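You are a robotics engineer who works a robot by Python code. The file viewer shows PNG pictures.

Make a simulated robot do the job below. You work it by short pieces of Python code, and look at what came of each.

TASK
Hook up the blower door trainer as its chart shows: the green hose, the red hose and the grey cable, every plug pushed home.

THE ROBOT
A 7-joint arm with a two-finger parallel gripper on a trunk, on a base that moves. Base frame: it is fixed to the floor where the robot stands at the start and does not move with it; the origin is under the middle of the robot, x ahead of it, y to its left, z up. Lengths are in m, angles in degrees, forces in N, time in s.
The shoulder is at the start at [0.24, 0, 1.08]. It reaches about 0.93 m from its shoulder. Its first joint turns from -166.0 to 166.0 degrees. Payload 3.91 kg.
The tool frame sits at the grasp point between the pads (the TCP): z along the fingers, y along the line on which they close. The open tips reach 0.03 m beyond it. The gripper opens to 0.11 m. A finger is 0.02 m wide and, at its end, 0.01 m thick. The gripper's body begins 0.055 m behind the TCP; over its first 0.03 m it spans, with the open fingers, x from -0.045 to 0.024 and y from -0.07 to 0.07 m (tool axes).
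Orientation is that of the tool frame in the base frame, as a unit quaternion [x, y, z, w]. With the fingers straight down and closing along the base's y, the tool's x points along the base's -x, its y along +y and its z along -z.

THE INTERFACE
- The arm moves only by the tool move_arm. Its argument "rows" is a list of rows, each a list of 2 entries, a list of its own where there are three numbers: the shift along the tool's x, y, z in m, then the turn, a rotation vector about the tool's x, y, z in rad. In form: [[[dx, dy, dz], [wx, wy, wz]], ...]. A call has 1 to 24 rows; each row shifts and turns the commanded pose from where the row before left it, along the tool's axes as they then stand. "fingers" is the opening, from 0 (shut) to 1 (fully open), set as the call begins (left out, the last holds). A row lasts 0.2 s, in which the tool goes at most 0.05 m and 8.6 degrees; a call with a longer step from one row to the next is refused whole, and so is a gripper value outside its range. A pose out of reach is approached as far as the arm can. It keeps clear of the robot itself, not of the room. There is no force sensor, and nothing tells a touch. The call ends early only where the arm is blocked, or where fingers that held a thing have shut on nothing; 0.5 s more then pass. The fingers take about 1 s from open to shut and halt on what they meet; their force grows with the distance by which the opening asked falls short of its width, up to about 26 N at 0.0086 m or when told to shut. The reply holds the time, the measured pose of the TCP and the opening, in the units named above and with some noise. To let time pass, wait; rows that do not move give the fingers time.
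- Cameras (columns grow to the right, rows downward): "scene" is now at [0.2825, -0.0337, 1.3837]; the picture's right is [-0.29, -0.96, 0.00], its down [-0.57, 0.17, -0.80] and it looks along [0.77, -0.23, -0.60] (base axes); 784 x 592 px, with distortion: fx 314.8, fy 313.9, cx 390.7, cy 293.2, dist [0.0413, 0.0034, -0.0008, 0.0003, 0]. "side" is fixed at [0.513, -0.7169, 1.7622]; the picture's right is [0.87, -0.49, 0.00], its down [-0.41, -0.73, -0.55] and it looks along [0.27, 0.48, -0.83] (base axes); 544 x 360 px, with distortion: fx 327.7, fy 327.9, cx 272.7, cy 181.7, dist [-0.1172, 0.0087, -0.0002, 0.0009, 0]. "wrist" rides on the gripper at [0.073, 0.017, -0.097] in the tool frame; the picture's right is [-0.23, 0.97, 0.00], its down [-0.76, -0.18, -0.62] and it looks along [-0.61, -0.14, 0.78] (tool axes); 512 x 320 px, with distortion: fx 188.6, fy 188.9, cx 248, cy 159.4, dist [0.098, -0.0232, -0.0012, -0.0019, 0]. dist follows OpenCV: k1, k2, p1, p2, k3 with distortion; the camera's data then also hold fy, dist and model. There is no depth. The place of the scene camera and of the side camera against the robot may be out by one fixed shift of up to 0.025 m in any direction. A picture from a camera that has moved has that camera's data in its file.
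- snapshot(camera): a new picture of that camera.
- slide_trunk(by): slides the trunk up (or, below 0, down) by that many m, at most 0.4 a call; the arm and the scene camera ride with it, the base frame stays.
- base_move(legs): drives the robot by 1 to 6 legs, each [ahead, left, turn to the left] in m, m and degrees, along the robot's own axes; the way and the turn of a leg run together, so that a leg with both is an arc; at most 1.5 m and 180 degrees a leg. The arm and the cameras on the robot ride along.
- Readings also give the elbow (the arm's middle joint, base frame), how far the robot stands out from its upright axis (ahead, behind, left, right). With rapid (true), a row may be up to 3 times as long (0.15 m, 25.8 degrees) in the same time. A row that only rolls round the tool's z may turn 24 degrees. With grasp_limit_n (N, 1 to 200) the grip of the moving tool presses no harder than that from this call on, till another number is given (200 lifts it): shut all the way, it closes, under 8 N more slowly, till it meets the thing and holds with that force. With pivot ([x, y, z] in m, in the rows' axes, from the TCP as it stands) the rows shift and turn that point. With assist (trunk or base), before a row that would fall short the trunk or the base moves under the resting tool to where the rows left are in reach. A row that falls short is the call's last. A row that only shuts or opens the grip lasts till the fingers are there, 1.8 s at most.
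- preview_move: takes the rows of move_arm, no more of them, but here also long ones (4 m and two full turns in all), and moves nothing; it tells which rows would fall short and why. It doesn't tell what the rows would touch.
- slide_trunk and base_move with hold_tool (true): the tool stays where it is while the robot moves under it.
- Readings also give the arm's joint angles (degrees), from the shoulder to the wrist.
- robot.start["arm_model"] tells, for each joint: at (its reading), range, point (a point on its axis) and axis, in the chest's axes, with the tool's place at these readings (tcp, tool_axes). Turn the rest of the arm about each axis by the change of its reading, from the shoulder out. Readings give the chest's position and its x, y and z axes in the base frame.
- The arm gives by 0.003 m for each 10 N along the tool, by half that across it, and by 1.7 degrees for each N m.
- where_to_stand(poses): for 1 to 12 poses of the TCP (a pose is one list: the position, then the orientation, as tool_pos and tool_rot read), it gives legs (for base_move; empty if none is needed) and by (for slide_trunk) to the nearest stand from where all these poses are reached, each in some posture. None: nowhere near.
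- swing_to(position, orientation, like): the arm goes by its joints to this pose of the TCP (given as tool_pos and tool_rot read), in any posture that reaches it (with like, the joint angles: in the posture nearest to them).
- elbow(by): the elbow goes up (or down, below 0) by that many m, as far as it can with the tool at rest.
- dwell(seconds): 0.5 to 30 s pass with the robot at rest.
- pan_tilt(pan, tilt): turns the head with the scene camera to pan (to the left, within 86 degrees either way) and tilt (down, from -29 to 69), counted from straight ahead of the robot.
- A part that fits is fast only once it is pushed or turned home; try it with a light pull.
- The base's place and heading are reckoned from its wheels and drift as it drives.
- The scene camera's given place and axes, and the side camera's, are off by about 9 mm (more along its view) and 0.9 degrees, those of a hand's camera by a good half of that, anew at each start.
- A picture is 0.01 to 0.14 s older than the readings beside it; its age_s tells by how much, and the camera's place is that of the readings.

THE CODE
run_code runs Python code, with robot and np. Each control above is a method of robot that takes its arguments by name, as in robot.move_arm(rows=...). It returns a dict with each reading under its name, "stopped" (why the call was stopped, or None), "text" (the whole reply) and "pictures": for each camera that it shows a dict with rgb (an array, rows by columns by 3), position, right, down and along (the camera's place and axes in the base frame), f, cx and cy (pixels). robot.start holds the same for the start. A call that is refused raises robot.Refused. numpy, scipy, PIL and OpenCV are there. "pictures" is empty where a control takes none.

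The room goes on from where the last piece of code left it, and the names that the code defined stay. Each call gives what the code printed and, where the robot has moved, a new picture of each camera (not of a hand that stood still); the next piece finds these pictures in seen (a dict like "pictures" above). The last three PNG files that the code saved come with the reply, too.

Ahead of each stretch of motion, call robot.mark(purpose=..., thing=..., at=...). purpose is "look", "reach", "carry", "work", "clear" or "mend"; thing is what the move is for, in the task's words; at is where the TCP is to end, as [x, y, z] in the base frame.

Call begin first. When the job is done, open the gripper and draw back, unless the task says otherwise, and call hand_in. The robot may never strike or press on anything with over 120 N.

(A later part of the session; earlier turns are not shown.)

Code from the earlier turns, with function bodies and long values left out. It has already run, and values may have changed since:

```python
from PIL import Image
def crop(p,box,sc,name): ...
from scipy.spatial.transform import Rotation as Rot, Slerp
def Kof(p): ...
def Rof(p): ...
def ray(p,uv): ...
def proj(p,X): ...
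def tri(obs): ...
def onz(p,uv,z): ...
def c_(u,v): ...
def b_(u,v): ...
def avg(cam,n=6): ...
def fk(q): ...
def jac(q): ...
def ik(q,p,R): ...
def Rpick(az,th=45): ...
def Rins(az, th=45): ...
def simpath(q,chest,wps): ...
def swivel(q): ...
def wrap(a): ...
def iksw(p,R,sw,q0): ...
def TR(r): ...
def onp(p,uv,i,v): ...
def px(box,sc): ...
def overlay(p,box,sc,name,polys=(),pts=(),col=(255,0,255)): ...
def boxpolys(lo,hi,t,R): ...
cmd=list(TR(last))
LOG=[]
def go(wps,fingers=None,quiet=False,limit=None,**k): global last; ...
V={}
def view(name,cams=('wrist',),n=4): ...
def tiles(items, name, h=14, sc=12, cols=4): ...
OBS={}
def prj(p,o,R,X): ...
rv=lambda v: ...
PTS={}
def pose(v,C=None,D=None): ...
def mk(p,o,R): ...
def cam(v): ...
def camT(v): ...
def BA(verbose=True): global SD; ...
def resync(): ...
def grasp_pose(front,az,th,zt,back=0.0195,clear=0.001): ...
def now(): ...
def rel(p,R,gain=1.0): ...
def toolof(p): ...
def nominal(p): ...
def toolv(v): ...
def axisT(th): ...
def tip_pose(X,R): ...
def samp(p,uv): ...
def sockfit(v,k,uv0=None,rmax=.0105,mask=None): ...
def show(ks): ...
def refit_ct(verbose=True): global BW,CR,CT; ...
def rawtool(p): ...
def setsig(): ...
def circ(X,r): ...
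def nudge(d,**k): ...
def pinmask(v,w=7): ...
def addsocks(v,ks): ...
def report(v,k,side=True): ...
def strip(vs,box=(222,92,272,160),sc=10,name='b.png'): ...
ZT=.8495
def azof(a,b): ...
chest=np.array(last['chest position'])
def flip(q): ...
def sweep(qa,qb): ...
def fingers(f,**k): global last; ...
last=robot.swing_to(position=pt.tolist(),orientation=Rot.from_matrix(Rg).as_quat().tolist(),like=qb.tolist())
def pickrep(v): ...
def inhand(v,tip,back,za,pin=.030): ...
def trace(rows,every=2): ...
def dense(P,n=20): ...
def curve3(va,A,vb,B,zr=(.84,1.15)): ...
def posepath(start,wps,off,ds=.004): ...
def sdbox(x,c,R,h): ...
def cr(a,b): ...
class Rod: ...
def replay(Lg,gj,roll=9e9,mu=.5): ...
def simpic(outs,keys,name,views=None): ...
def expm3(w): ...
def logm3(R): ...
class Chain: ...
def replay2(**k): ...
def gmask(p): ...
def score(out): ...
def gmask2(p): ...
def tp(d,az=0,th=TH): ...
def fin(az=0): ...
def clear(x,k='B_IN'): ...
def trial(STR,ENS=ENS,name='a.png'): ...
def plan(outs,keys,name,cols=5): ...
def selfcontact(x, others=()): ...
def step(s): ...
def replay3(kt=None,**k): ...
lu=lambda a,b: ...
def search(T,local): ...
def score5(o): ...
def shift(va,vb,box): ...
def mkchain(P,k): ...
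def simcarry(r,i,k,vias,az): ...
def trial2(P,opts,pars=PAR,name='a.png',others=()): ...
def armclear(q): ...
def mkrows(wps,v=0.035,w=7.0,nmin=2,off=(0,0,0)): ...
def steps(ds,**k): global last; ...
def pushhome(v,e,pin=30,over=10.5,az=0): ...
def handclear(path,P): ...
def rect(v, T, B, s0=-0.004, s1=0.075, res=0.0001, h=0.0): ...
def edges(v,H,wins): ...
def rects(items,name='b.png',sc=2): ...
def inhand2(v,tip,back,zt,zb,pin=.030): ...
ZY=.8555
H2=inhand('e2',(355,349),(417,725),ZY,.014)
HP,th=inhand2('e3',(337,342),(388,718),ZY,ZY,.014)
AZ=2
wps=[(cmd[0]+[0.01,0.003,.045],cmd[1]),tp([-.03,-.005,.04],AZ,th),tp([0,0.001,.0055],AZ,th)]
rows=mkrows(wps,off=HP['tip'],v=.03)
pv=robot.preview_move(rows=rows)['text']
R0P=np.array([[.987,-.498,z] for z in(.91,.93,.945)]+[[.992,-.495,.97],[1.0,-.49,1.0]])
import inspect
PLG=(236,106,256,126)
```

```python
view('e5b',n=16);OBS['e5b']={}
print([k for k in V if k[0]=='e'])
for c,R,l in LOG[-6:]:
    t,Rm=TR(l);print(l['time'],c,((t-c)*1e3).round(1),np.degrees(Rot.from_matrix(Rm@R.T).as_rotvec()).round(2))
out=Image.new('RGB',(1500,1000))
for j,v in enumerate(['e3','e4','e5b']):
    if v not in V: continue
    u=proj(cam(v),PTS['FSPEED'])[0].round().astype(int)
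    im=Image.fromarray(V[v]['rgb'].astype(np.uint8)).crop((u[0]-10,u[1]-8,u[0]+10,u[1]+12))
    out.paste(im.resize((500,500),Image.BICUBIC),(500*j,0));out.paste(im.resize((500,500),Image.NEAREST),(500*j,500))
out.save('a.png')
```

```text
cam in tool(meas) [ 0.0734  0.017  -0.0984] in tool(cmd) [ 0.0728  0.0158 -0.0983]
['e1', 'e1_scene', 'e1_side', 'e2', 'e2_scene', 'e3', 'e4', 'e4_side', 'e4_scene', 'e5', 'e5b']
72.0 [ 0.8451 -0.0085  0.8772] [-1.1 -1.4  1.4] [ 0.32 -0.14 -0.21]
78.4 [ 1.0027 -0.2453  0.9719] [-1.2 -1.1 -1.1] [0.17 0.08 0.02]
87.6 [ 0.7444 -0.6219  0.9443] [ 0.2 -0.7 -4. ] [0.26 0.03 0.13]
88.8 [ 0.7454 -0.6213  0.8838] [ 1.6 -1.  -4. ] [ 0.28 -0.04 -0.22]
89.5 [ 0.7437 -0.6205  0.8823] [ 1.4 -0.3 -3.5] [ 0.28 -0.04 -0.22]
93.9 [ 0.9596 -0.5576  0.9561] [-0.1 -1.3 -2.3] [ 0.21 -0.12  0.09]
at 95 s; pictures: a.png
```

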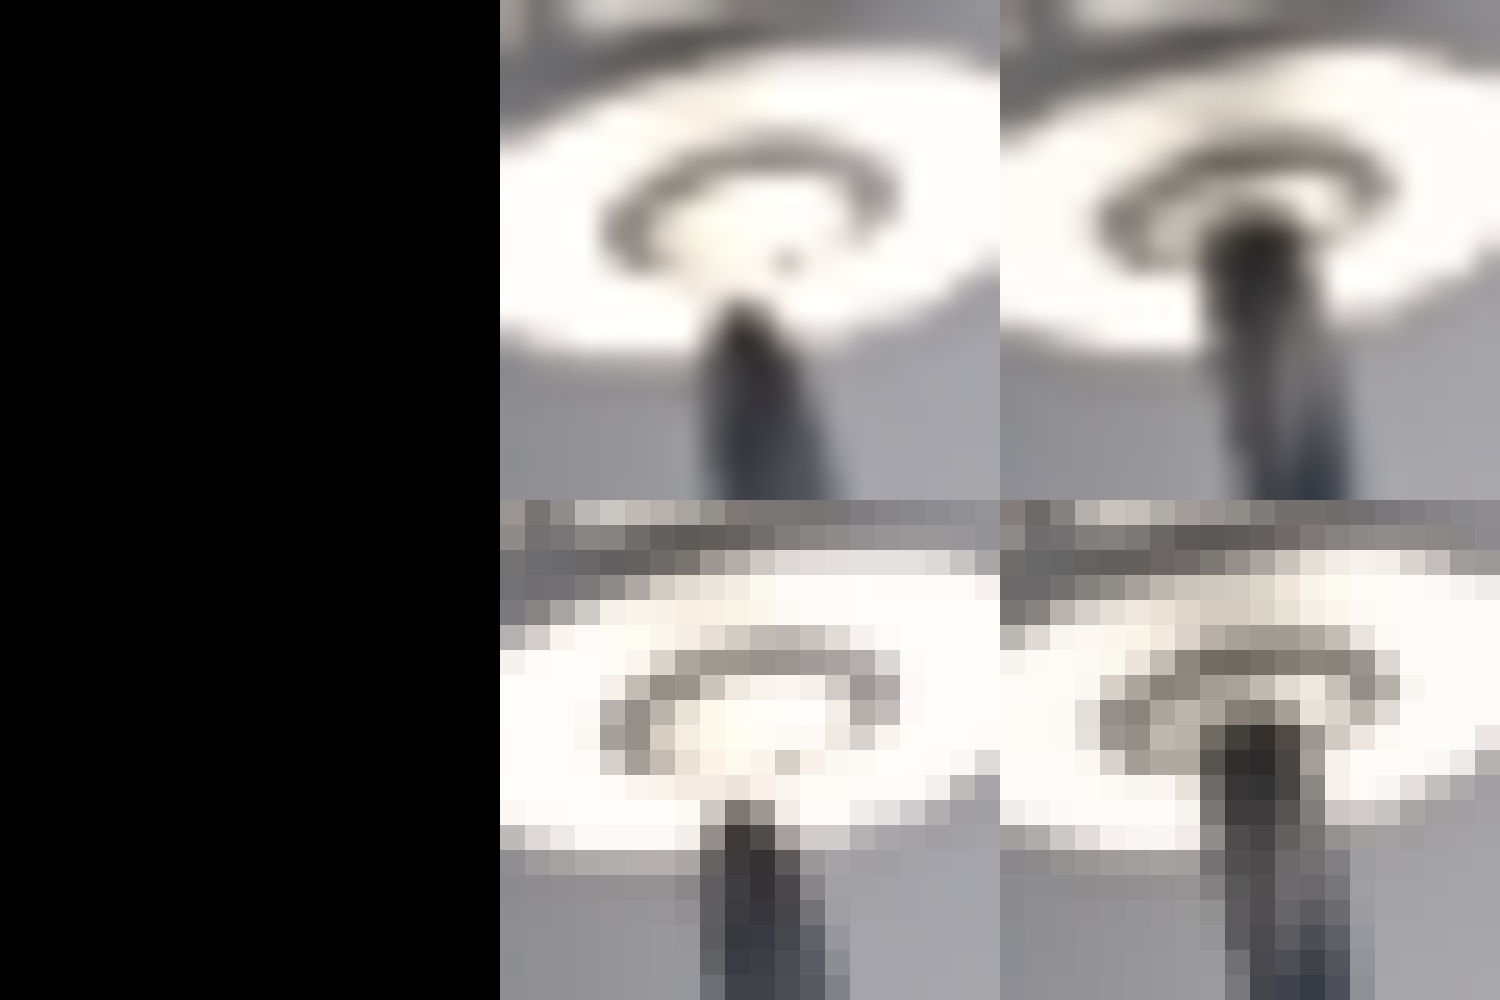

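```python
for k in V:
    if '_' in k or 'cmd' not in V[k]: continue
    p=V[k];t,Rm=p['tool'];c,R=p['cmd']
    print(k,c,((t-c)*1e3).round(1),np.degrees(Rot.from_matrix(Rm@R.T).as_rotvec()).round(2),p['grip'])
```

```text
w1 [ 0.4499 -0.6121  1.2032] [0. 0. 0.] [0. 0. 0.] 0.11
a1 [ 0.8449 -0.574   0.9838] [-2.5  1.   1.6] [-0.12 -0.15  0.14] 0.0462
a2 [ 0.8775 -0.5614  0.909 ] [ 2.6 -0.8 -4. ] [0.13 0.11 0.11] 0.033
a3 [ 0.8785 -0.5615  0.8819] [-0.  -0.4  0.2] [0.19 0.15 0.34] 0.0325
a4 [ 0.878  -0.5615  0.8799] [ 0.8 -1.   0.2] [ 0.19  0.2  -0.01] 0.0128
a5 [ 0.8839 -0.3198  1.0349] [-0.5  1.7  0.6] [0.12 0.05 0.37] 0.0128
a6 [ 0.954  -0.1632  0.976 ] [-1.  -0.8 -0.4] [0.26 0.18 0.26] 0.0128
a7 [ 0.9552 -0.1639  0.967 ] [-0.5 -0.3  1.4] [0.26 0.18 0.26] 0.0128
a8 [ 0.9554 -0.1636  0.958 ] [-0.  -1.1  1.2] [-0.05  0.02  0.1 ] 0.0128
a9 [ 0.9558 -0.1636  0.933 ] [-2.   0.   6.1] [ 0.21 -0.59  0.1 ] 0.0128
a10 [ 0.957  -0.1636  0.9305] [-1.8 -1.   6.8] [ 0.26 -0.49 -0.  ] 0.0128
a11 [ 0.9578 -0.1636  0.9265] [-3.5 -0.2  9.4] [ 0.26 -0.49 -0.  ] 0.0128
a12 [ 0.9581 -0.1636  0.925 ] [-3.8 -0.2 10.8] [ 0.26 -0.39 -0.  ] 0.0128
a13 [ 0.9551 -0.1636  0.935 ] [-0.5 -0.1  1. ] [0.21 0.02 0.1 ] 0.0128
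a14 [ 0.9546 -0.1636  0.9366] [ 0.1 -0.1 -0.5] [ 0.15  0.18 -0.05] 0.0128
a15 [ 0.87  -0.163  1.08 ] [ 1.8 -1.5  4. ] [0.07 0.2  0.18] 0.028
b1 [0.873  0.0407 0.9993] [-0.4 -0.2  1.3] [-0.21 -0.22 -0.09] 0.028
b2 [0.874  0.0371 0.8813] [0.6 0.5 1.1] [ 0.08 -0.17 -0.26] 0.0326
b3 [0.8737 0.0369 0.8781] [1.5 0.8 0. ] [ 0.08 -0.17 -0.26] 0.0127
b4 [0.9909 0.0229 0.9738] [-0.5  0.4  0.2] [-0.16 -0.03 -0.2 ] 0.0126
b5 [ 1.0555 -0.1875  1.1681] [-0.8  0.5  1.8] [-0.06 -0.03 -0.15] 0.0126
b6 [0.9905 0.0217 0.9731] [-1.3 -0.   0.4] [-0.01 -0.29 -0.26] 0.0126
b7 [0.9919 0.0215 0.9699] [-0.7  0.3  0.2] [ 0.05 -0.03 -0.11] 0.0126
b8 [0.9915 0.0207 0.9624] [-1.5  0.4  2.5] [ 0.05 -0.54 -0.11] 0.0126
b9 [0.9923 0.0211 0.9574] [-0.5  0.5 -1. ] [ 0.09 -0.03 -0.21] 0.0126
b10 [0.9943 0.0211 0.9288] [-2.5  0.3  7.3] [ 0.05 -0.54 -0.11] 0.0126
b11 [0.9946 0.0211 0.9273] [-2.9  0.3  8.7] [-0.   -0.54  0.  ] 0.0126
b12 [0.9949 0.0211 0.926 ] [-3.3  0.2  9.9] [ 0.05 -0.9  -0.11] 0.0126
b13 [0.9917 0.0211 0.9378] [ 0.1  0.3 -1.7] [-0.   -0.65  0.  ] 0.0126
c1 [ 0.7982 -0.4141  0.9543] [ 0.6  1.3 -3.6] [ 0.02 -0.32 -0.14] 0.0327
c2 [ 0.7985 -0.4143  0.8813] [ 0.1  0.6 -1.7] [-0.16 -0.23  0.31] 0.0327
c3 [ 0.7979 -0.4153  0.8803] [ 1.2  1.1 -1.9] [-0.08 -0.18 -0.23] 0.0128
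c4 [ 0.9647 -0.4982  0.9711] [ 0.4 -2.7 -1.5] [ 0.26 -0.03 -0.01] 0.0128
c5 [ 0.9647 -0.4969  0.9606] [-0.  -0.4 -2.1] [ 0.26  0.23 -0.01] 0.0128
c6 [ 0.9672 -0.4969  0.9269] [-3.7 -1.1 10.3] [ 0.16 -0.8   0.2 ] 0.0128
c7 [ 0.9675 -0.4969  0.9259] [-4.  -1.1 11.3] [ 0.16 -0.8   0.2 ] 0.0128
c8 [ 0.9638 -0.4969  0.9399] [ 0.1 -1.  -2.4] [ 0.11 -0.29  0.05] 0.0128
d1 [ 0.8467 -0.0091  0.9443] [-1.7 -2.4  0.2] [ 0.2  -0.02 -0.01] 0.0329
d2 [ 0.8451 -0.0085  0.8808] [-0.8 -1.6  1.8] [ 0.21 -0.11 -0.11] 0.0329
d3 [ 0.8451 -0.0085  0.8772] [-1.1 -1.4  1.4] [ 0.32 -0.14 -0.21] 0.0134
d4 [ 1.0027 -0.2453  0.9719] [-1.2 -1.1 -1.1] [0.17 0.08 0.02] 0.0134
d5 [ 1.0036 -0.245   0.9604] [-0.4 -1.3 -0.4] [-0.02 -0.1  -0.07] 0.0134
d6 [ 1.0058 -0.2442  0.9265] [-2.7 -2.   7.7] [ 0.25 -0.79 -0.14] 0.0134
d7 [ 1.0061 -0.2441  0.925 ] [-3.  -2.1  9.1] [ 0.35 -0.77 -0.09] 0.0134
d8 [ 1.0032 -0.2451  0.9363] [ 0.4 -1.  -1.9] [ 0.13 -0.03 -0.14] 0.0134
e1 [ 0.7444 -0.6219  0.9443] [ 0.2 -0.7 -4. ] [0.26 0.03 0.13] 0.0333
e2 [ 0.7454 -0.6213  0.8838] [ 1.6 -1.  -4. ] [ 0.28 -0.04 -0.22] 0.0333
e3 [ 0.7437 -0.6205  0.8823] [ 1.4 -0.3 -3.5] [ 0.28 -0.04 -0.22] 0.0101
e4 [ 0.9596 -0.5576  0.9561] [-0.1 -1.3 -2.3] [ 0.21 -0.12  0.09] 0.0098
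e5 [ 0.96   -0.5573  0.9484] [ 0.6 -0.9  1.3] [ 0.22 -0.48  0.09] 0.0098
e5b [ 0.96   -0.5573  0.9484] [ 0.6 -0.9  1.3] [ 0.22 -0.48  0.09] 0.0098
at 95 s; pictures: none, as the robot has not moved
```

```python
steps([[-.5,-.1,-1.5],[0,0,-2.5],[0,0,-3]])
view('e6');OBS['e6']={};e=report('e6','FSPEED')
PLG=(240,128,258,152)
print(shift('e4','e6',PLG))
```

```text
t 95.9 pos [ 0.9586 -0.5587  0.9424] err mm [-0.9 -1.3  1. ] deg [ 0.22 -0.48  0.09] grip 0.0098
cam in tool(meas) [ 0.0727  0.0173 -0.0991] in tool(cmd) [ 0.0734  0.0158 -0.1   ]
FSPEED [ 0.9832 -0.5574  0.9055] tip - socket [-1.2089 -0.2099 -8.1277] front [-1.2935 -0.666   5.8647] axis [ 0.006   0.0326 -0.9995] tool-cmd [-1.5898 -1.3686  1.1361]
(array([0.09, 0.38]), 0.943)
at 96 s; pictures: scene, wrist, side, a.png
```

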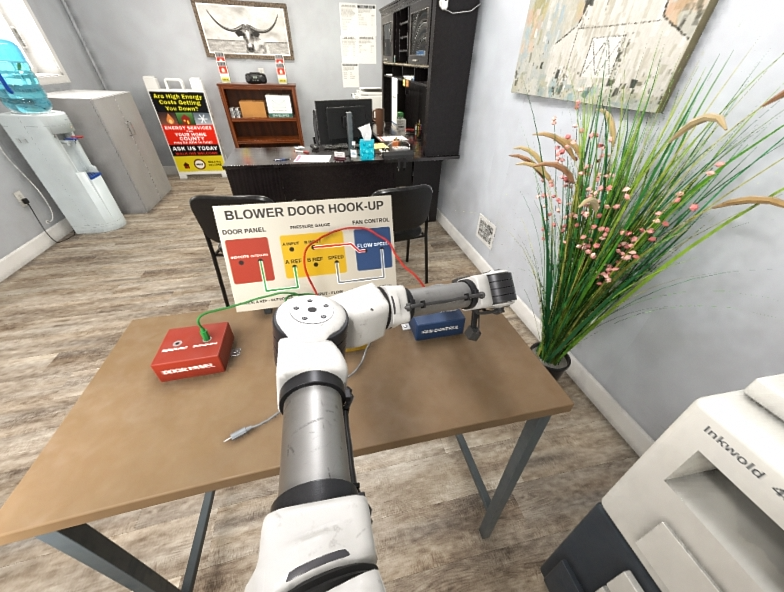

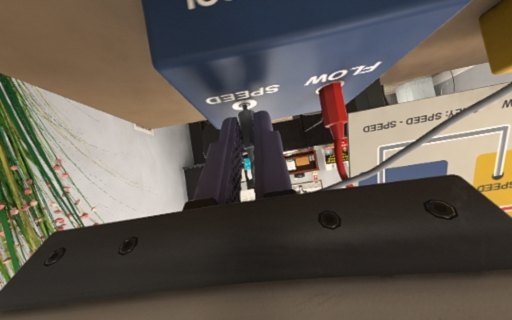

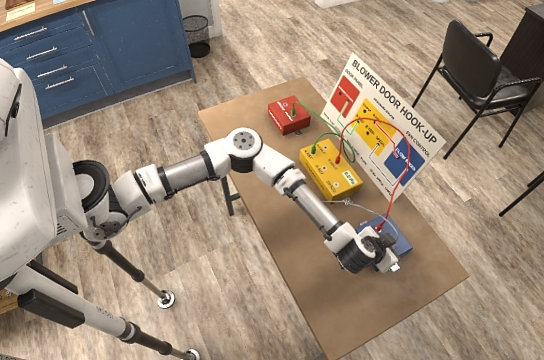

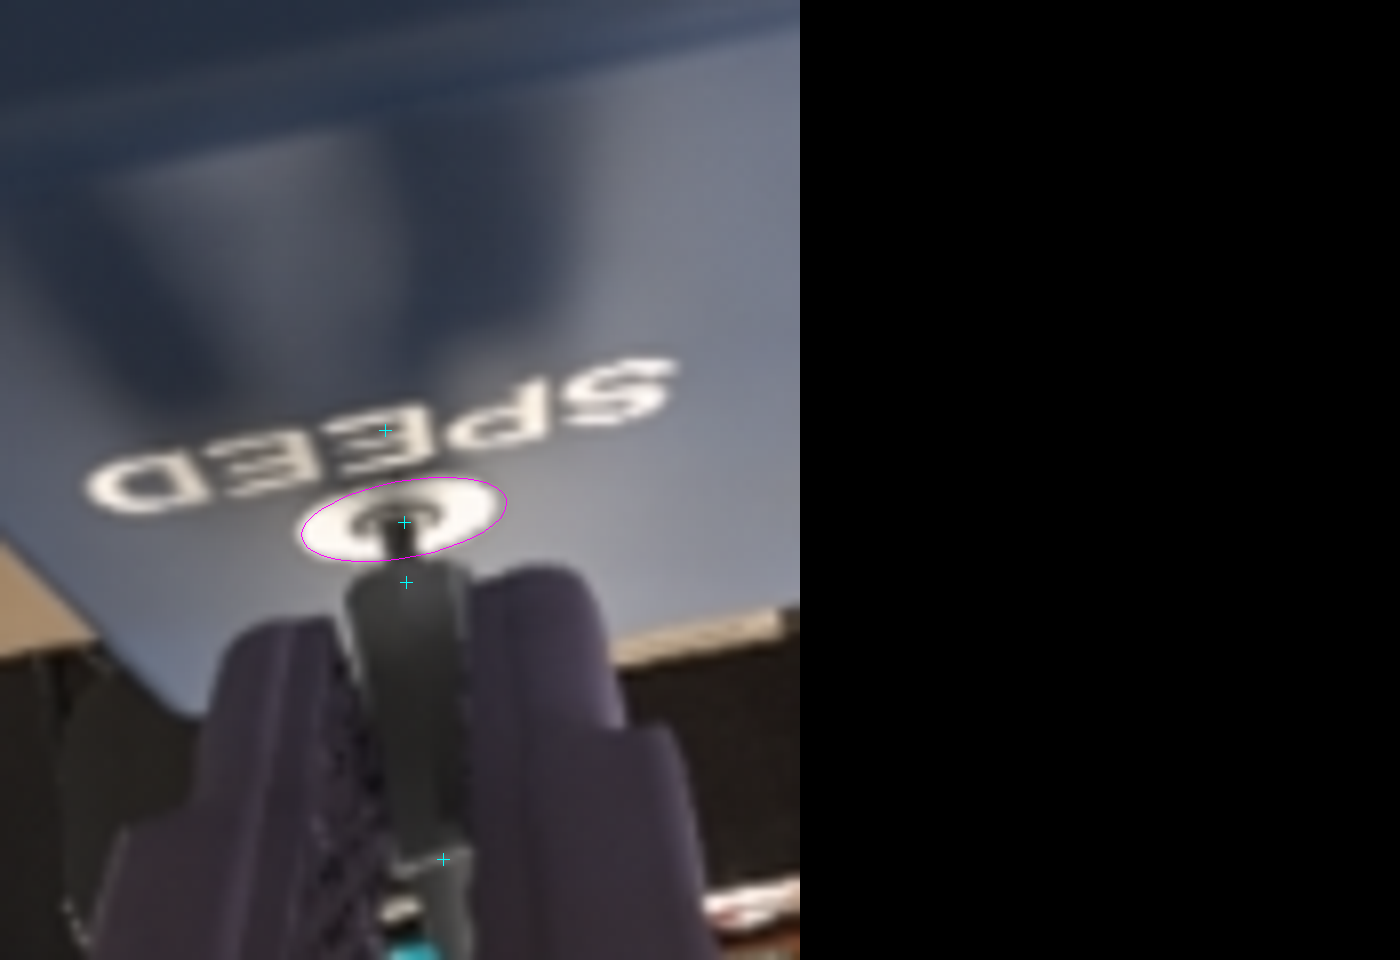

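```python
pushhome('e6',e,pin=14,over=7.5,az=AZ)
view('e7');OBS['e7']={};e=report('e7','FSPEED')
print(shift('e6','e7',PLG))
```

```text
t 96.7 pos [ 0.9584 -0.5588  0.936 ] err mm [-3.  -1.5  6.9] deg [ 0.06 -0.84 -0.1 ] grip 0.0098
cam in tool(meas) [ 0.0717  0.0173 -0.0979] in tool(cmd) [ 0.0702  0.0161 -0.1037]
FSPEED [ 0.9832 -0.5574  0.9055] tip - socket [ -0.2448  -0.3972 -14.1523] front [-0.4468 -0.8284 -0.1604] axis [ 0.0144  0.0308 -0.9994] tool-cmd [-2.8761 -1.4654  7.1486]
(array([ 0.05, -0.1 ]), 0.981)
at 97 s; pictures: scene, wrist, side, a.png
```

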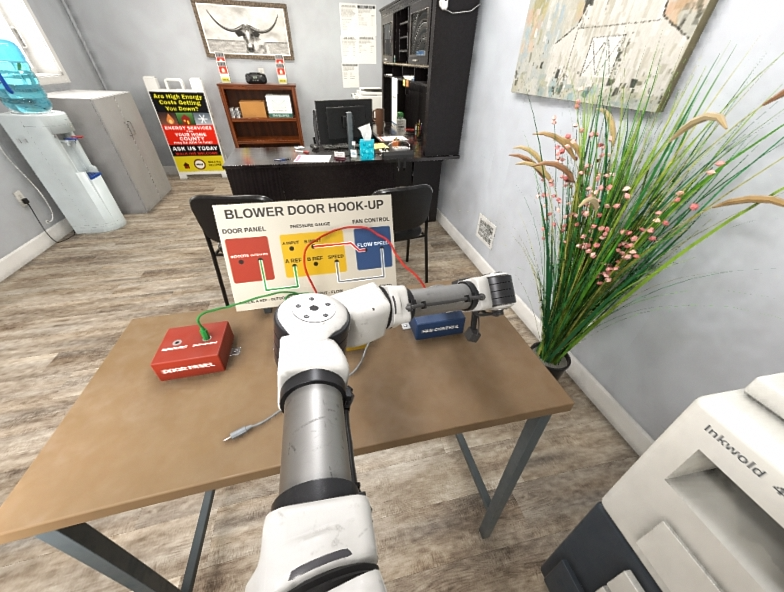

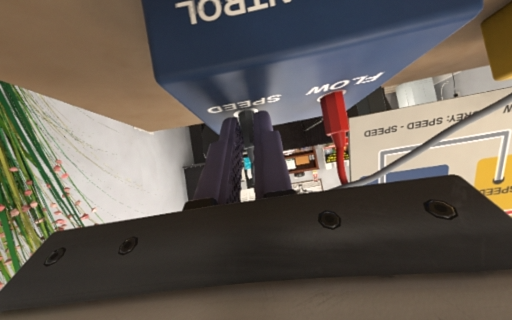

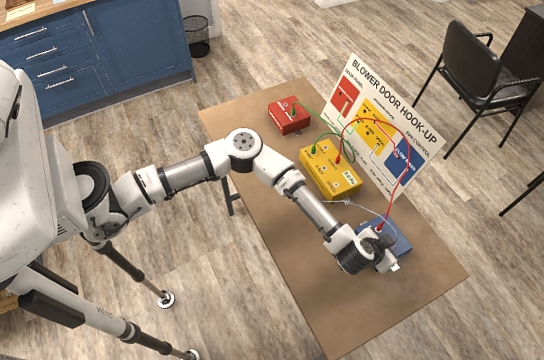

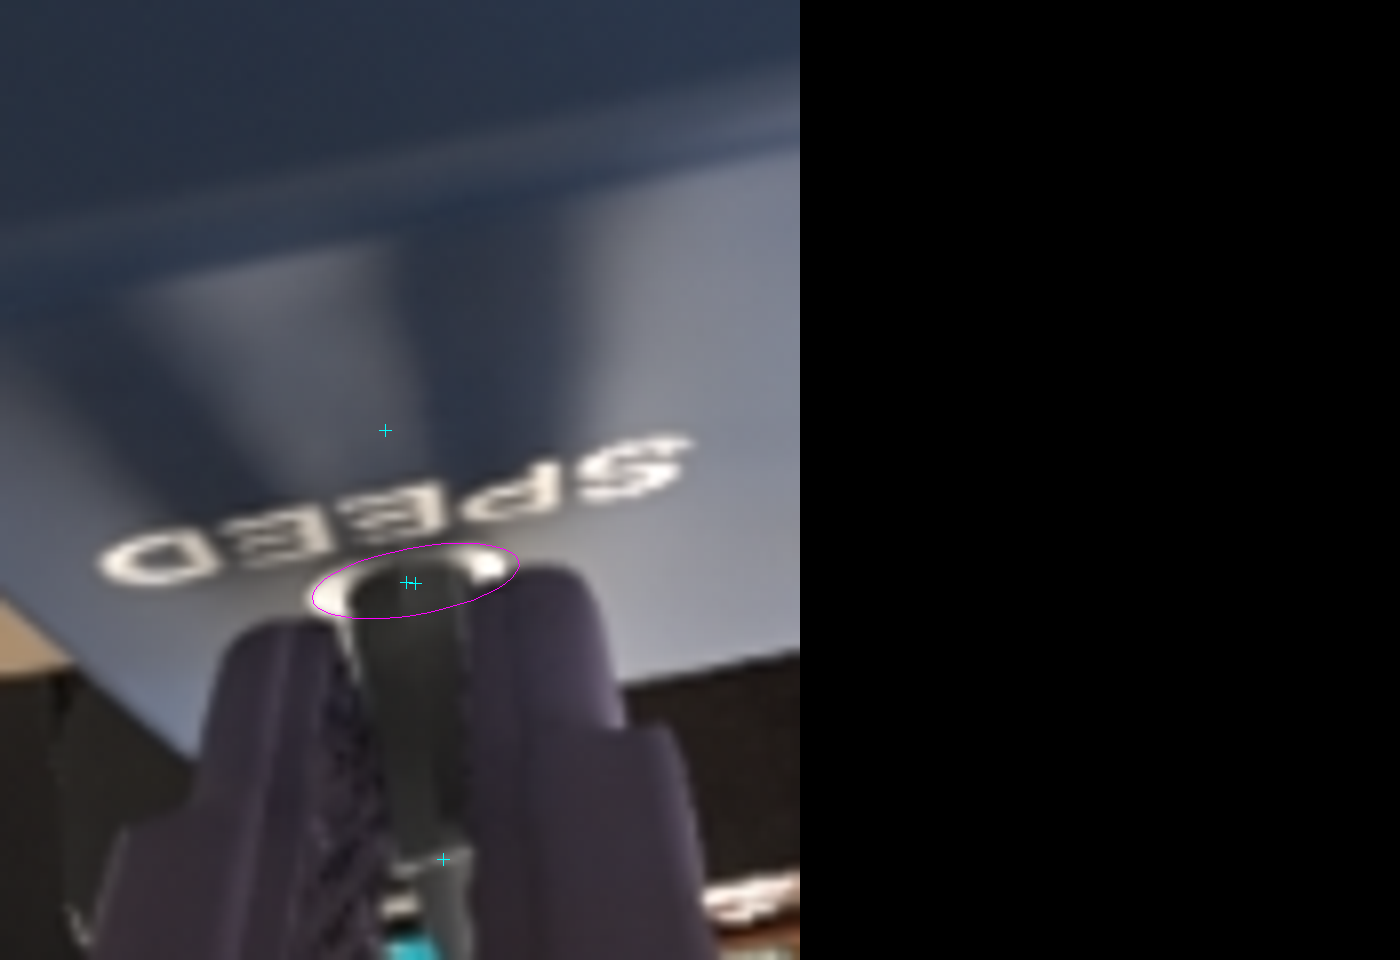

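```python
LAB=(208,92,282,107)
steps([[.3,0,-1.5]])
view('e8');OBS['e8']={};e=report('e8','FSPEED')
s=shift('e7','e8',LAB);print(s,shift('e7','e8',PLG))
if s is not None and abs(s[0][1])<.45:
    steps([[-1.8,0,6],[-1.2,0,3.2],[-.6,0,1.6]])
    view('e9',cams=('wrist','scene','side'));OBS['e9']={};e=report('e9','FSPEED')
    print(shift('e8','e9',LAB),shift('e8','e9',PLG))
```

```text
t 97.1 pos [ 0.9584 -0.5589  0.9359] err mm [-3.3 -1.6  8.3] deg [ 0.02 -1.    0.  ] grip 0.0098
cam in tool(meas) [ 0.0726  0.0182 -0.0972] in tool(cmd) [ 0.0705  0.0167 -0.104 ]
FSPEED [ 0.9832 -0.5574  0.9055] tip - socket [ -0.1865   0.0089 -14.8725] front [-0.4158 -0.4185 -0.8809] axis [ 0.0164  0.0305 -0.9994] tool-cmd [-3.2059 -1.0929  7.8797]
(array([0.2 , 0.15]), 0.997) (array([-0.05, -0.25]), 0.95)
t 97.9 pos [ 0.9587 -0.5588  0.9361] err mm [ 0.6 -1.5 -2.3] deg [ 0.06 -0.59 -0.1 ] grip 0.0098
cam in tool(meas) [ 0.0724  0.0175 -0.0976] in tool(cmd) [ 0.0748  0.0162 -0.0949]
FSPEED [ 0.9832 -0.5574  0.9055] tip - socket [ -0.3113  -0.246  -14.6518] front [-0.4397 -0.6819 -0.6591] axis [ 0.0092  0.0311 -0.9995] tool-cmd [ 0.5941 -1.3345 -2.5234]
(array([-0.15, -0.35]), 0.99) (array([0.02, 0.38]), 0.948)
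at 98 s; pictures: scene, wrist, side, a.png
```

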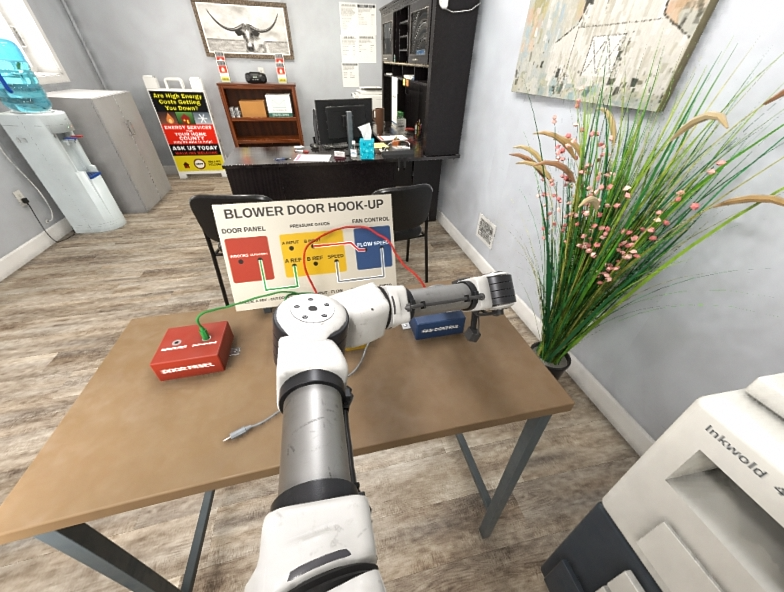

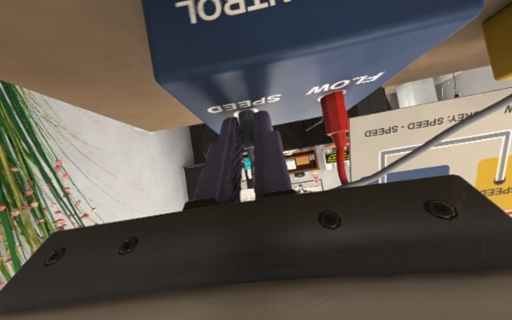

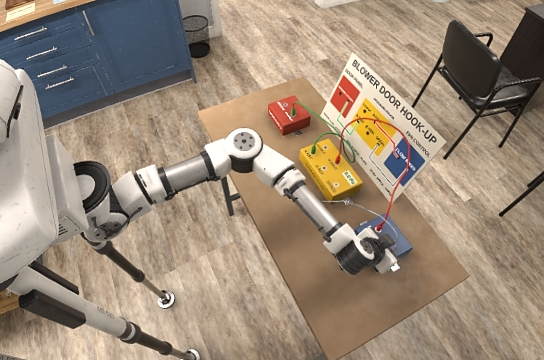

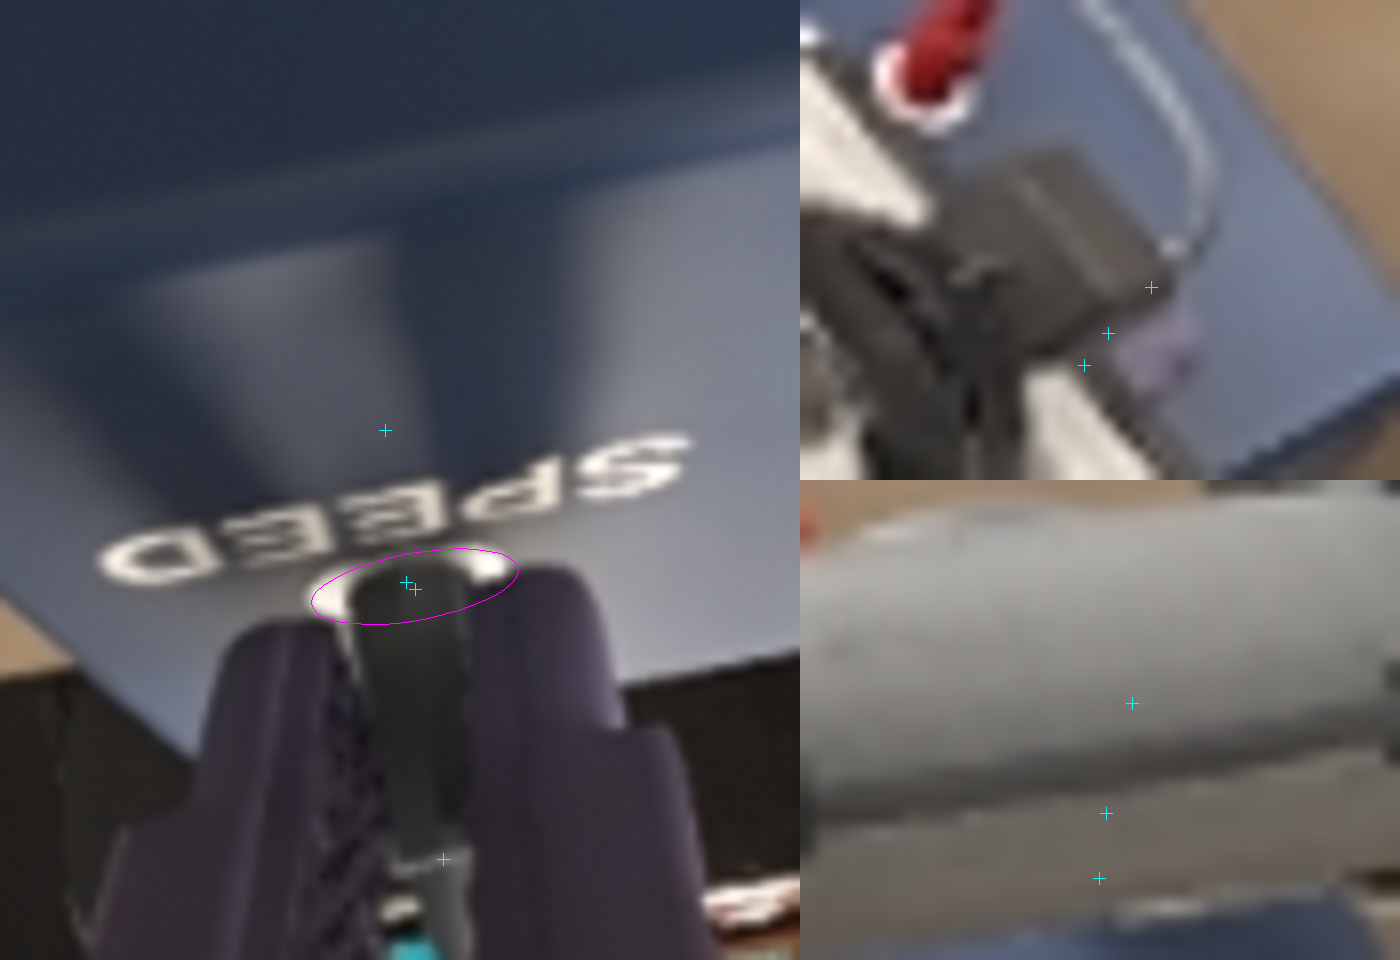

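```python
view('e10',cams=('scene','side','wrist'),n=10)
overlay(cam('e10_scene'),(210,400,290,455),14,'a.png')
overlay(cam('e10_side'),(260,100,430,280),6,'b.png')
overlay(cam('e10_scene'),(140,200,520,470),3.5 if False else 4,'c.png')
print(PTS)
```

```text
cam in tool(meas) [ 0.0724  0.0175 -0.0976] in tool(cmd) [ 0.0748  0.0162 -0.0949]
{'NR': array([ 0.675 , -0.72  ,  0.8486]), 'FR': array([ 1.1609, -0.7454,  0.8486]), 'yRtip': array([ 0.7417, -0.6661,  0.8576]), 'yRf': array([ 0.7424, -0.6543,  0.8574]), 'gRtip': array([ 0.8797, -0.6204,  0.8575]), 'gRf': array([ 0.8787, -0.5912,  0.8578]), 'gRb': array([ 0.8784, -0.5644,  0.8576]), 'FSPEED': array([ 0.9832, -0.5574,  0.9055]), 'tab': array([ 0.9797, -0.6051,  0.8531]), 'rRtip': array([ 0.7961, -0.4755,  0.8575]), 'rRf': array([ 0.7971, -0.4462,  0.8576]), 'FLOW': array([ 0.9868, -0.4977,  0.9054]), 'cTL': array([ 1.1854, -0.0369,  1.151 ]), 'cTR': array([ 1.1661, -0.4573,  1.151 ]), 'cBL': array([ 1.0972, -0.0317,  0.908 ]), 'FL': array([1.2103, 0.247 , 0.8486]), 'INDOOR': array([1.0158, 0.0816, 0.9062]), 'OUTDOOR': array([1.0128, 0.0217, 0.9061]), 'gLtip': array([0.8633, 0.0868, 0.8575]), 'gLf': array([0.8622, 0.0586, 0.8578]), 'rLtip': array([0.8216, 0.2309, 0.8579]), 'rLf': array([0.8199, 0.2044, 0.8574]), 'A_IN': array([ 1.0277, -0.1671,  0.906 ]), 'B_IN': array([ 1.0241, -0.2389,  0.9059]), 'A_REF': array([ 0.9779, -0.164 ,  0.9059]), 'B_REF': array([ 0.974 , -0.2362,  0.9059]), 'SPEED': array([ 0.9702, -0.3083,  0.9058]), 'NL': array([0.7274, 0.2747, 0.8485]), 'cBR': array([ 1.0768, -0.4518,  0.9059]), 'gL2tip': array([0.8816, 0.0974, 0.8576]), 'gL2f': array([0.8783, 0.0668, 0.8576])}
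at 98 s; pictures: a.png, b.png, c.png
```

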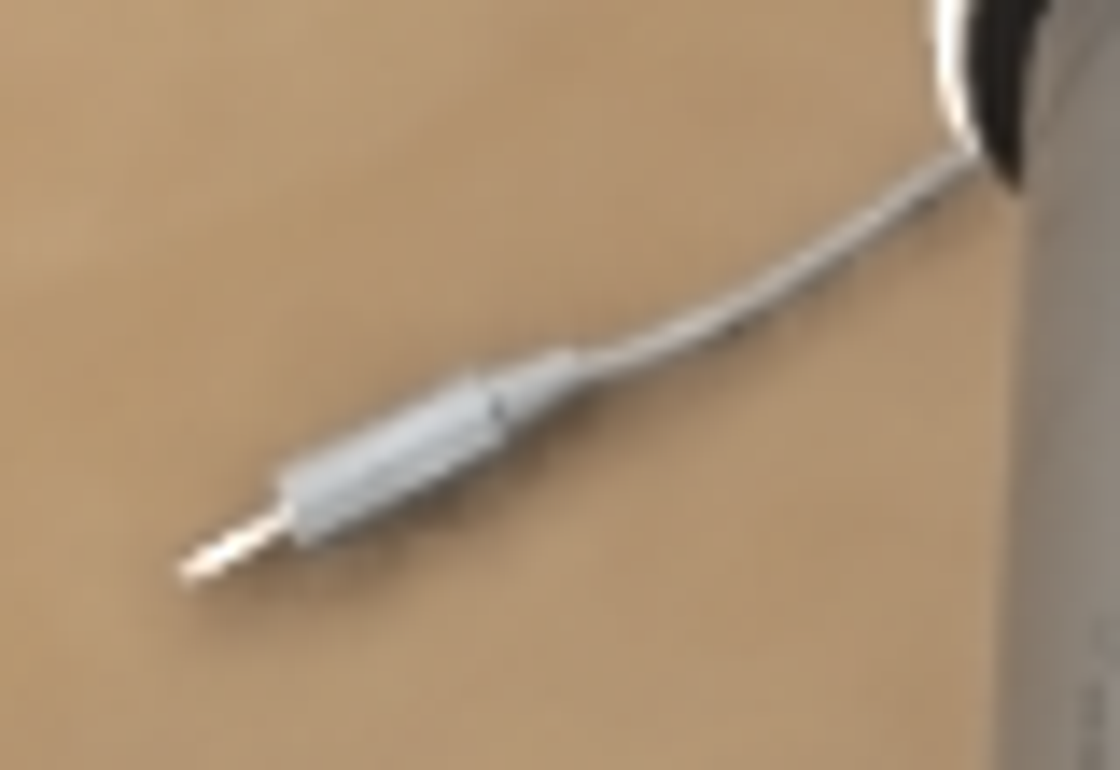

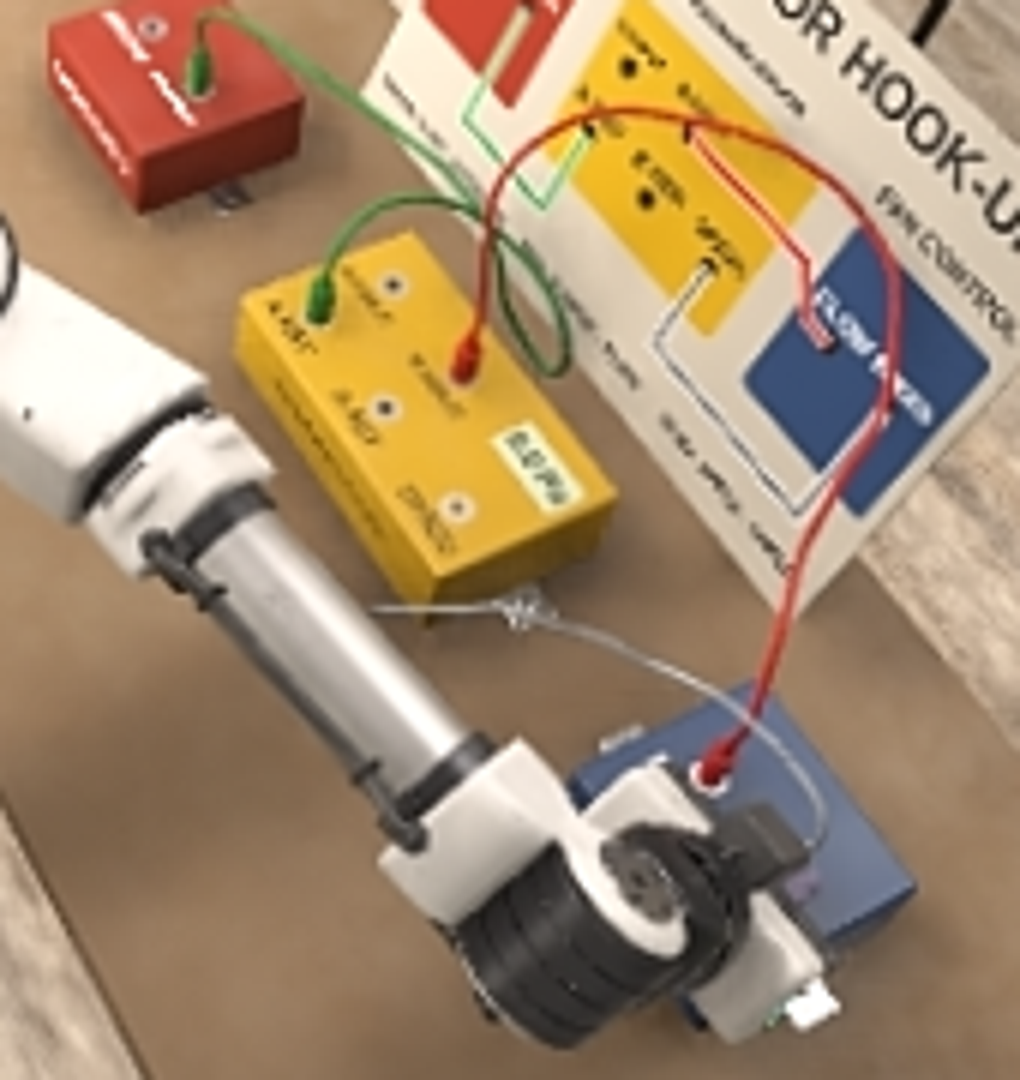

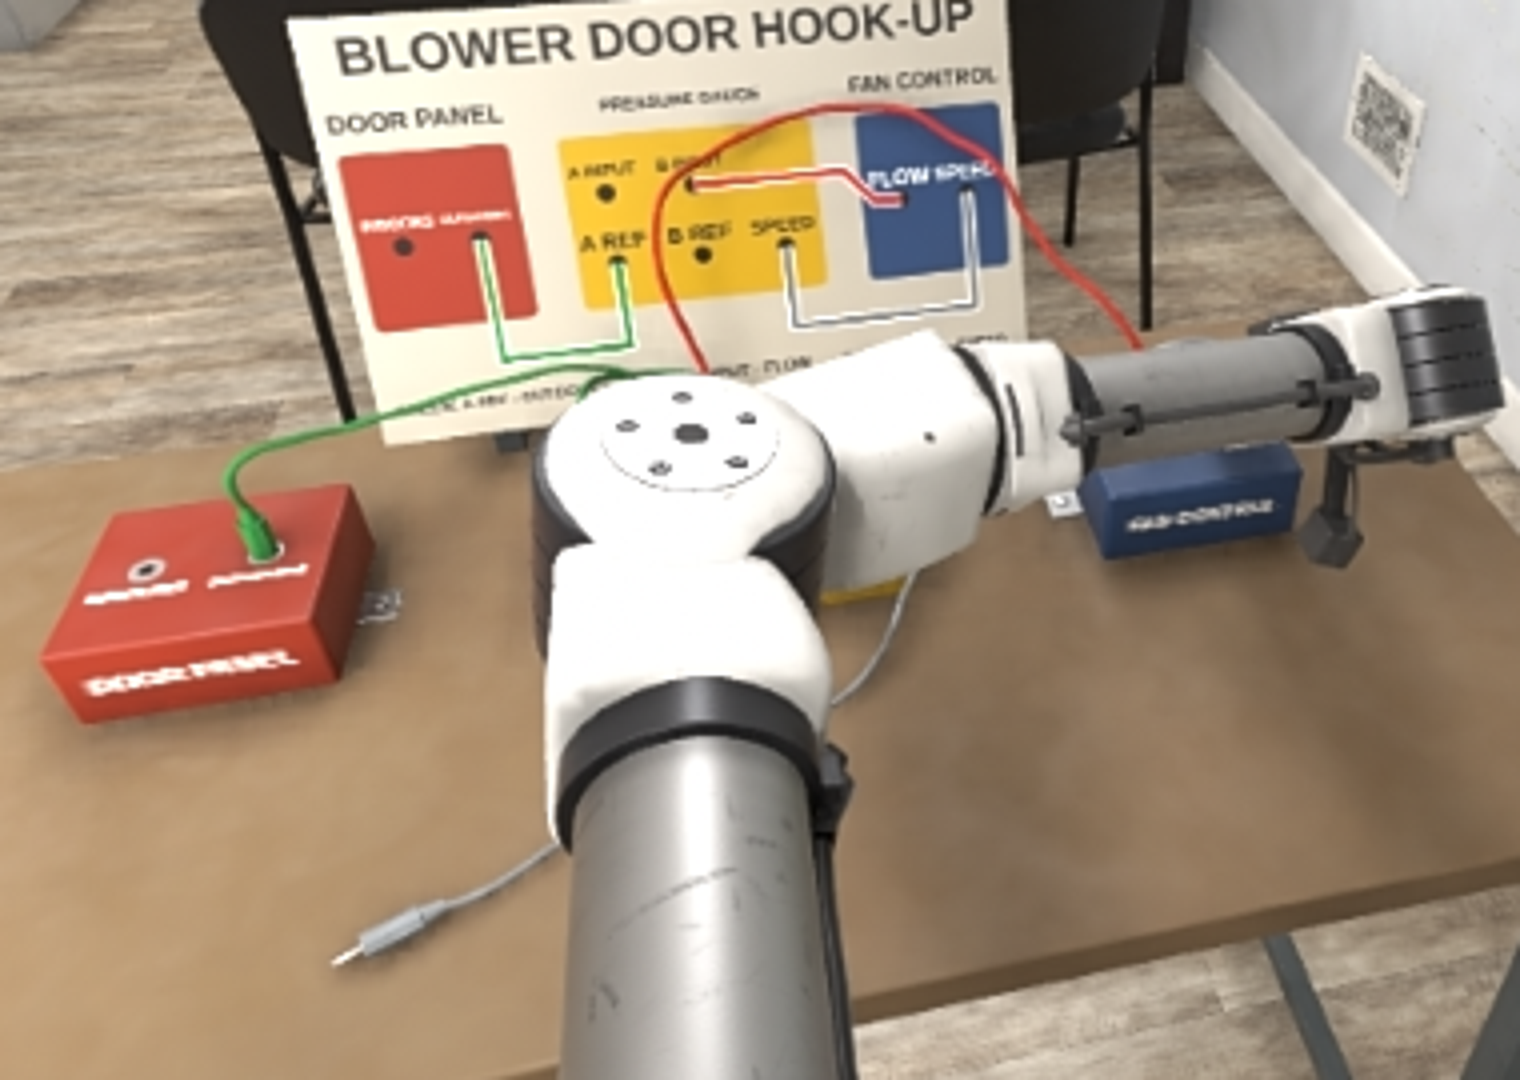

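```python
f=px((210,400,290,455),14);c=cam('e10_scene')
gt,gf,gb=[onz(c,f(*u),ZY) for u in [(178,578),(291,513),(497,408)]]
az=azof(gt,gb);print(gt,gf,gb,az,np.linalg.norm(gt-gb),np.linalg.norm(gt-gf))
print(last['joint angles'],[j['range'] for j in robot.start['arm_model']['joints']] if 'joints' in robot.start['arm_model'] else robot.start['arm_model'])
def plan_pick(az,th):
    pg,Rg=grasp_pose(gt,az,th,ZT,back=.0325)
    Rm=Slerp([0,1],Rot.from_matrix([cmd[1],Rg]))(.3).as_matrix()
    return [(cmd[0]+[-.045,0,.04],cmd[1]),(np.array([.83,-.40,1.04]),Rm),(pg+[0,0,.065],Rg)],pg,Rg
def longrows(wps):
    p,R=cmd;rows=[]
    for p2,R2 in wps:
        rows.append([(R.T@(p2-p)).tolist(),Rot.from_matrix(R.T@R2).as_rotvec().tolist()]);p,R=p2,R2
    return rows
for a_,t_ in [(az,43),(az,40),(az-8,40)]:
    w,pg,Rg=plan_pick(a_,t_)
    r=robot.preview_move(rows=longrows(w+[(pg,Rg)]));print(a_,t_,r['text'])
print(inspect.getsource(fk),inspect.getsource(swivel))
```

```text
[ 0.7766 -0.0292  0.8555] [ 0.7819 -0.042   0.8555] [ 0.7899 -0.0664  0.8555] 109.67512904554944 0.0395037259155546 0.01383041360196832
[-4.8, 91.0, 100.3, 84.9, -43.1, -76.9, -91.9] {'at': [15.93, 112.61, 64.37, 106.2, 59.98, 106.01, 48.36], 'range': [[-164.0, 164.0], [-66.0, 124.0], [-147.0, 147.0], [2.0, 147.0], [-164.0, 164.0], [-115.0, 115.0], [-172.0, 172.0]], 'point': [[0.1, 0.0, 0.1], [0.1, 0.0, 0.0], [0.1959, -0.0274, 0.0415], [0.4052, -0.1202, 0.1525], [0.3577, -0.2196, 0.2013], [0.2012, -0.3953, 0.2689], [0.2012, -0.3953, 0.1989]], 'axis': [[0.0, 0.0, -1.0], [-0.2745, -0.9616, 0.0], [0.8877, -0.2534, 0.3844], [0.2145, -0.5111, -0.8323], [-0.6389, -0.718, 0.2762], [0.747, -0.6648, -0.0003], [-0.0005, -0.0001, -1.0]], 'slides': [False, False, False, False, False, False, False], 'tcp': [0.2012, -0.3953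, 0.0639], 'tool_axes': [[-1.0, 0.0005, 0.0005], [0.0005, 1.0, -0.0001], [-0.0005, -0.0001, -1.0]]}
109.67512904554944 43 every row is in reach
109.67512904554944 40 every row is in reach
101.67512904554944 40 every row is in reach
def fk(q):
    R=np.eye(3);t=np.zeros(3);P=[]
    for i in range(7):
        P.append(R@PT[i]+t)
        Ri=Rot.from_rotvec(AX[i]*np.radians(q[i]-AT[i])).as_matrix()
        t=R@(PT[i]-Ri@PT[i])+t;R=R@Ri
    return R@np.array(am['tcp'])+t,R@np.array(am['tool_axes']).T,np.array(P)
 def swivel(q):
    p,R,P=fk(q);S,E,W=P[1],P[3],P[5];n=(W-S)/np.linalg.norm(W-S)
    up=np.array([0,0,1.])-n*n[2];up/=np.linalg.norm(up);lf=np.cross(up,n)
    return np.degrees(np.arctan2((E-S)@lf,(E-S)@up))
at 98 s; pictures: scene, wrist, side
```

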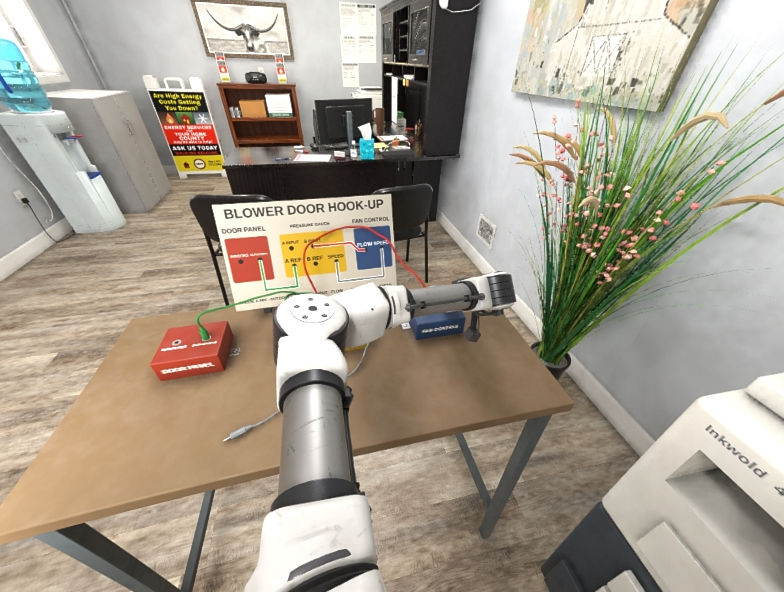

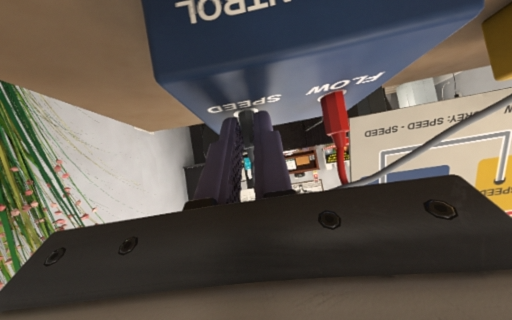

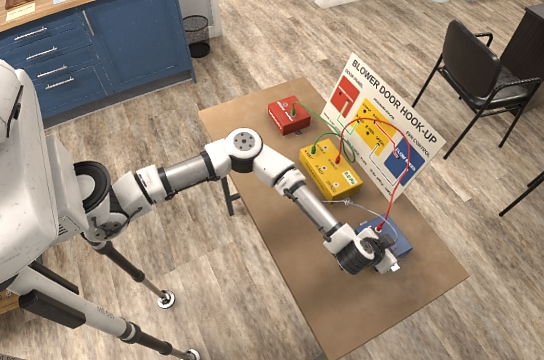

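```python
W,pg,Rg=plan_pick(az,43)
rows=mkrows(W,w=7.5,v=.04);print(len(rows));trace(rows,2)
print(robot.preview_move(rows=rows[:24])['text'])
q=np.array(last['joint angles']);sw=swivel(q);print(sw,[ (k,round(swivel(np.array(V[k]['q'])),1),V[k]['q']) for k in('d1','d3','d4','b1')])
for s in(0,20,40,sw,70):
    qq,cst=iksw(pg-chest,Rg,s,q);print(s,flip(qq).round(0),cst,armclear(qq))
```

```text
19
0 tip [ 0.964 -0.556  0.909] cam [ 0.801 -0.544  0.967] bodymin [ 0.881 -0.489  0.974]
2 tip [ 0.91  -0.542  0.95 ] cam [ 0.754 -0.524  1.022] bodymin [ 0.833 -0.614  1.017]
4 tip [ 0.863 -0.465  0.979] cam [ 0.724 -0.439  1.079] bodymin [ 0.79  -0.536  1.051]
6 tip [ 0.833 -0.382  0.99 ] cam [ 0.718 -0.354  1.116] bodymin [ 0.764 -0.453  1.066]
8 tip [ 0.814 -0.312  0.99 ] cam [ 0.727 -0.288  1.137] bodymin [ 0.75  -0.384  1.069]
10 tip [ 0.798 -0.242  0.986] cam [ 0.742 -0.228  1.149] bodymin [ 0.776 -0.347  1.063]
12 tip [ 0.786 -0.173  0.976] cam [ 0.762 -0.175  1.148] bodymin [ 0.763 -0.284  1.044]
14 tip [ 0.779 -0.105  0.957] cam [ 0.785 -0.127  1.129] bodymin [ 0.753 -0.22   1.015]
16 tip [ 0.777 -0.047  0.931] cam [ 0.806 -0.089  1.096] bodymin [ 0.746 -0.165  0.981]
18 tip [ 0.777 -0.029  0.921] cam [ 0.813 -0.078  1.083] bodymin [ 0.876 -0.1    0.968]
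every row is in reach
81.70052657391906 [('d1', np.float64(65.3), [-50.4, 104.1, 111.0, 93.3, -79.2, -104.5, 34.6]), ('d3', np.float64(65.2), [-48.6, 98.7, 115.9, 91.1, -75.6, -100.8, 31.6]), ('d4', np.float64(87.2), [-41.3, 89.8, 94.6, 100.3, -40.3, -77.3, -84.5]), ('b1', np.float64(61.8), [-59.3, 111.8, 108.4, 98.9, -71.7, -90.5, 58.4])]
0 [  -2.  129.  180.  103. -128.  -56.   30.] 4.942424055057848e-31 0.179
20 [ -21.  125.  156.  103. -111.  -69.   22.] 6.285495135344937e-31 0.179
40 [-36. 117. 135. 103. -98. -84.  18.] 4.1906567694804744e-31 0.179
81.70052657391906 [ -53.   88.  105.  103.  -71. -116.   21.] 3.153250190305662e-31 0.179
70 [ -50.   97.  112.  103.  -79. -108.   18.] 8.34285000587577e-31 0.179
at 98 s; pictures: scene, wrist, side
```

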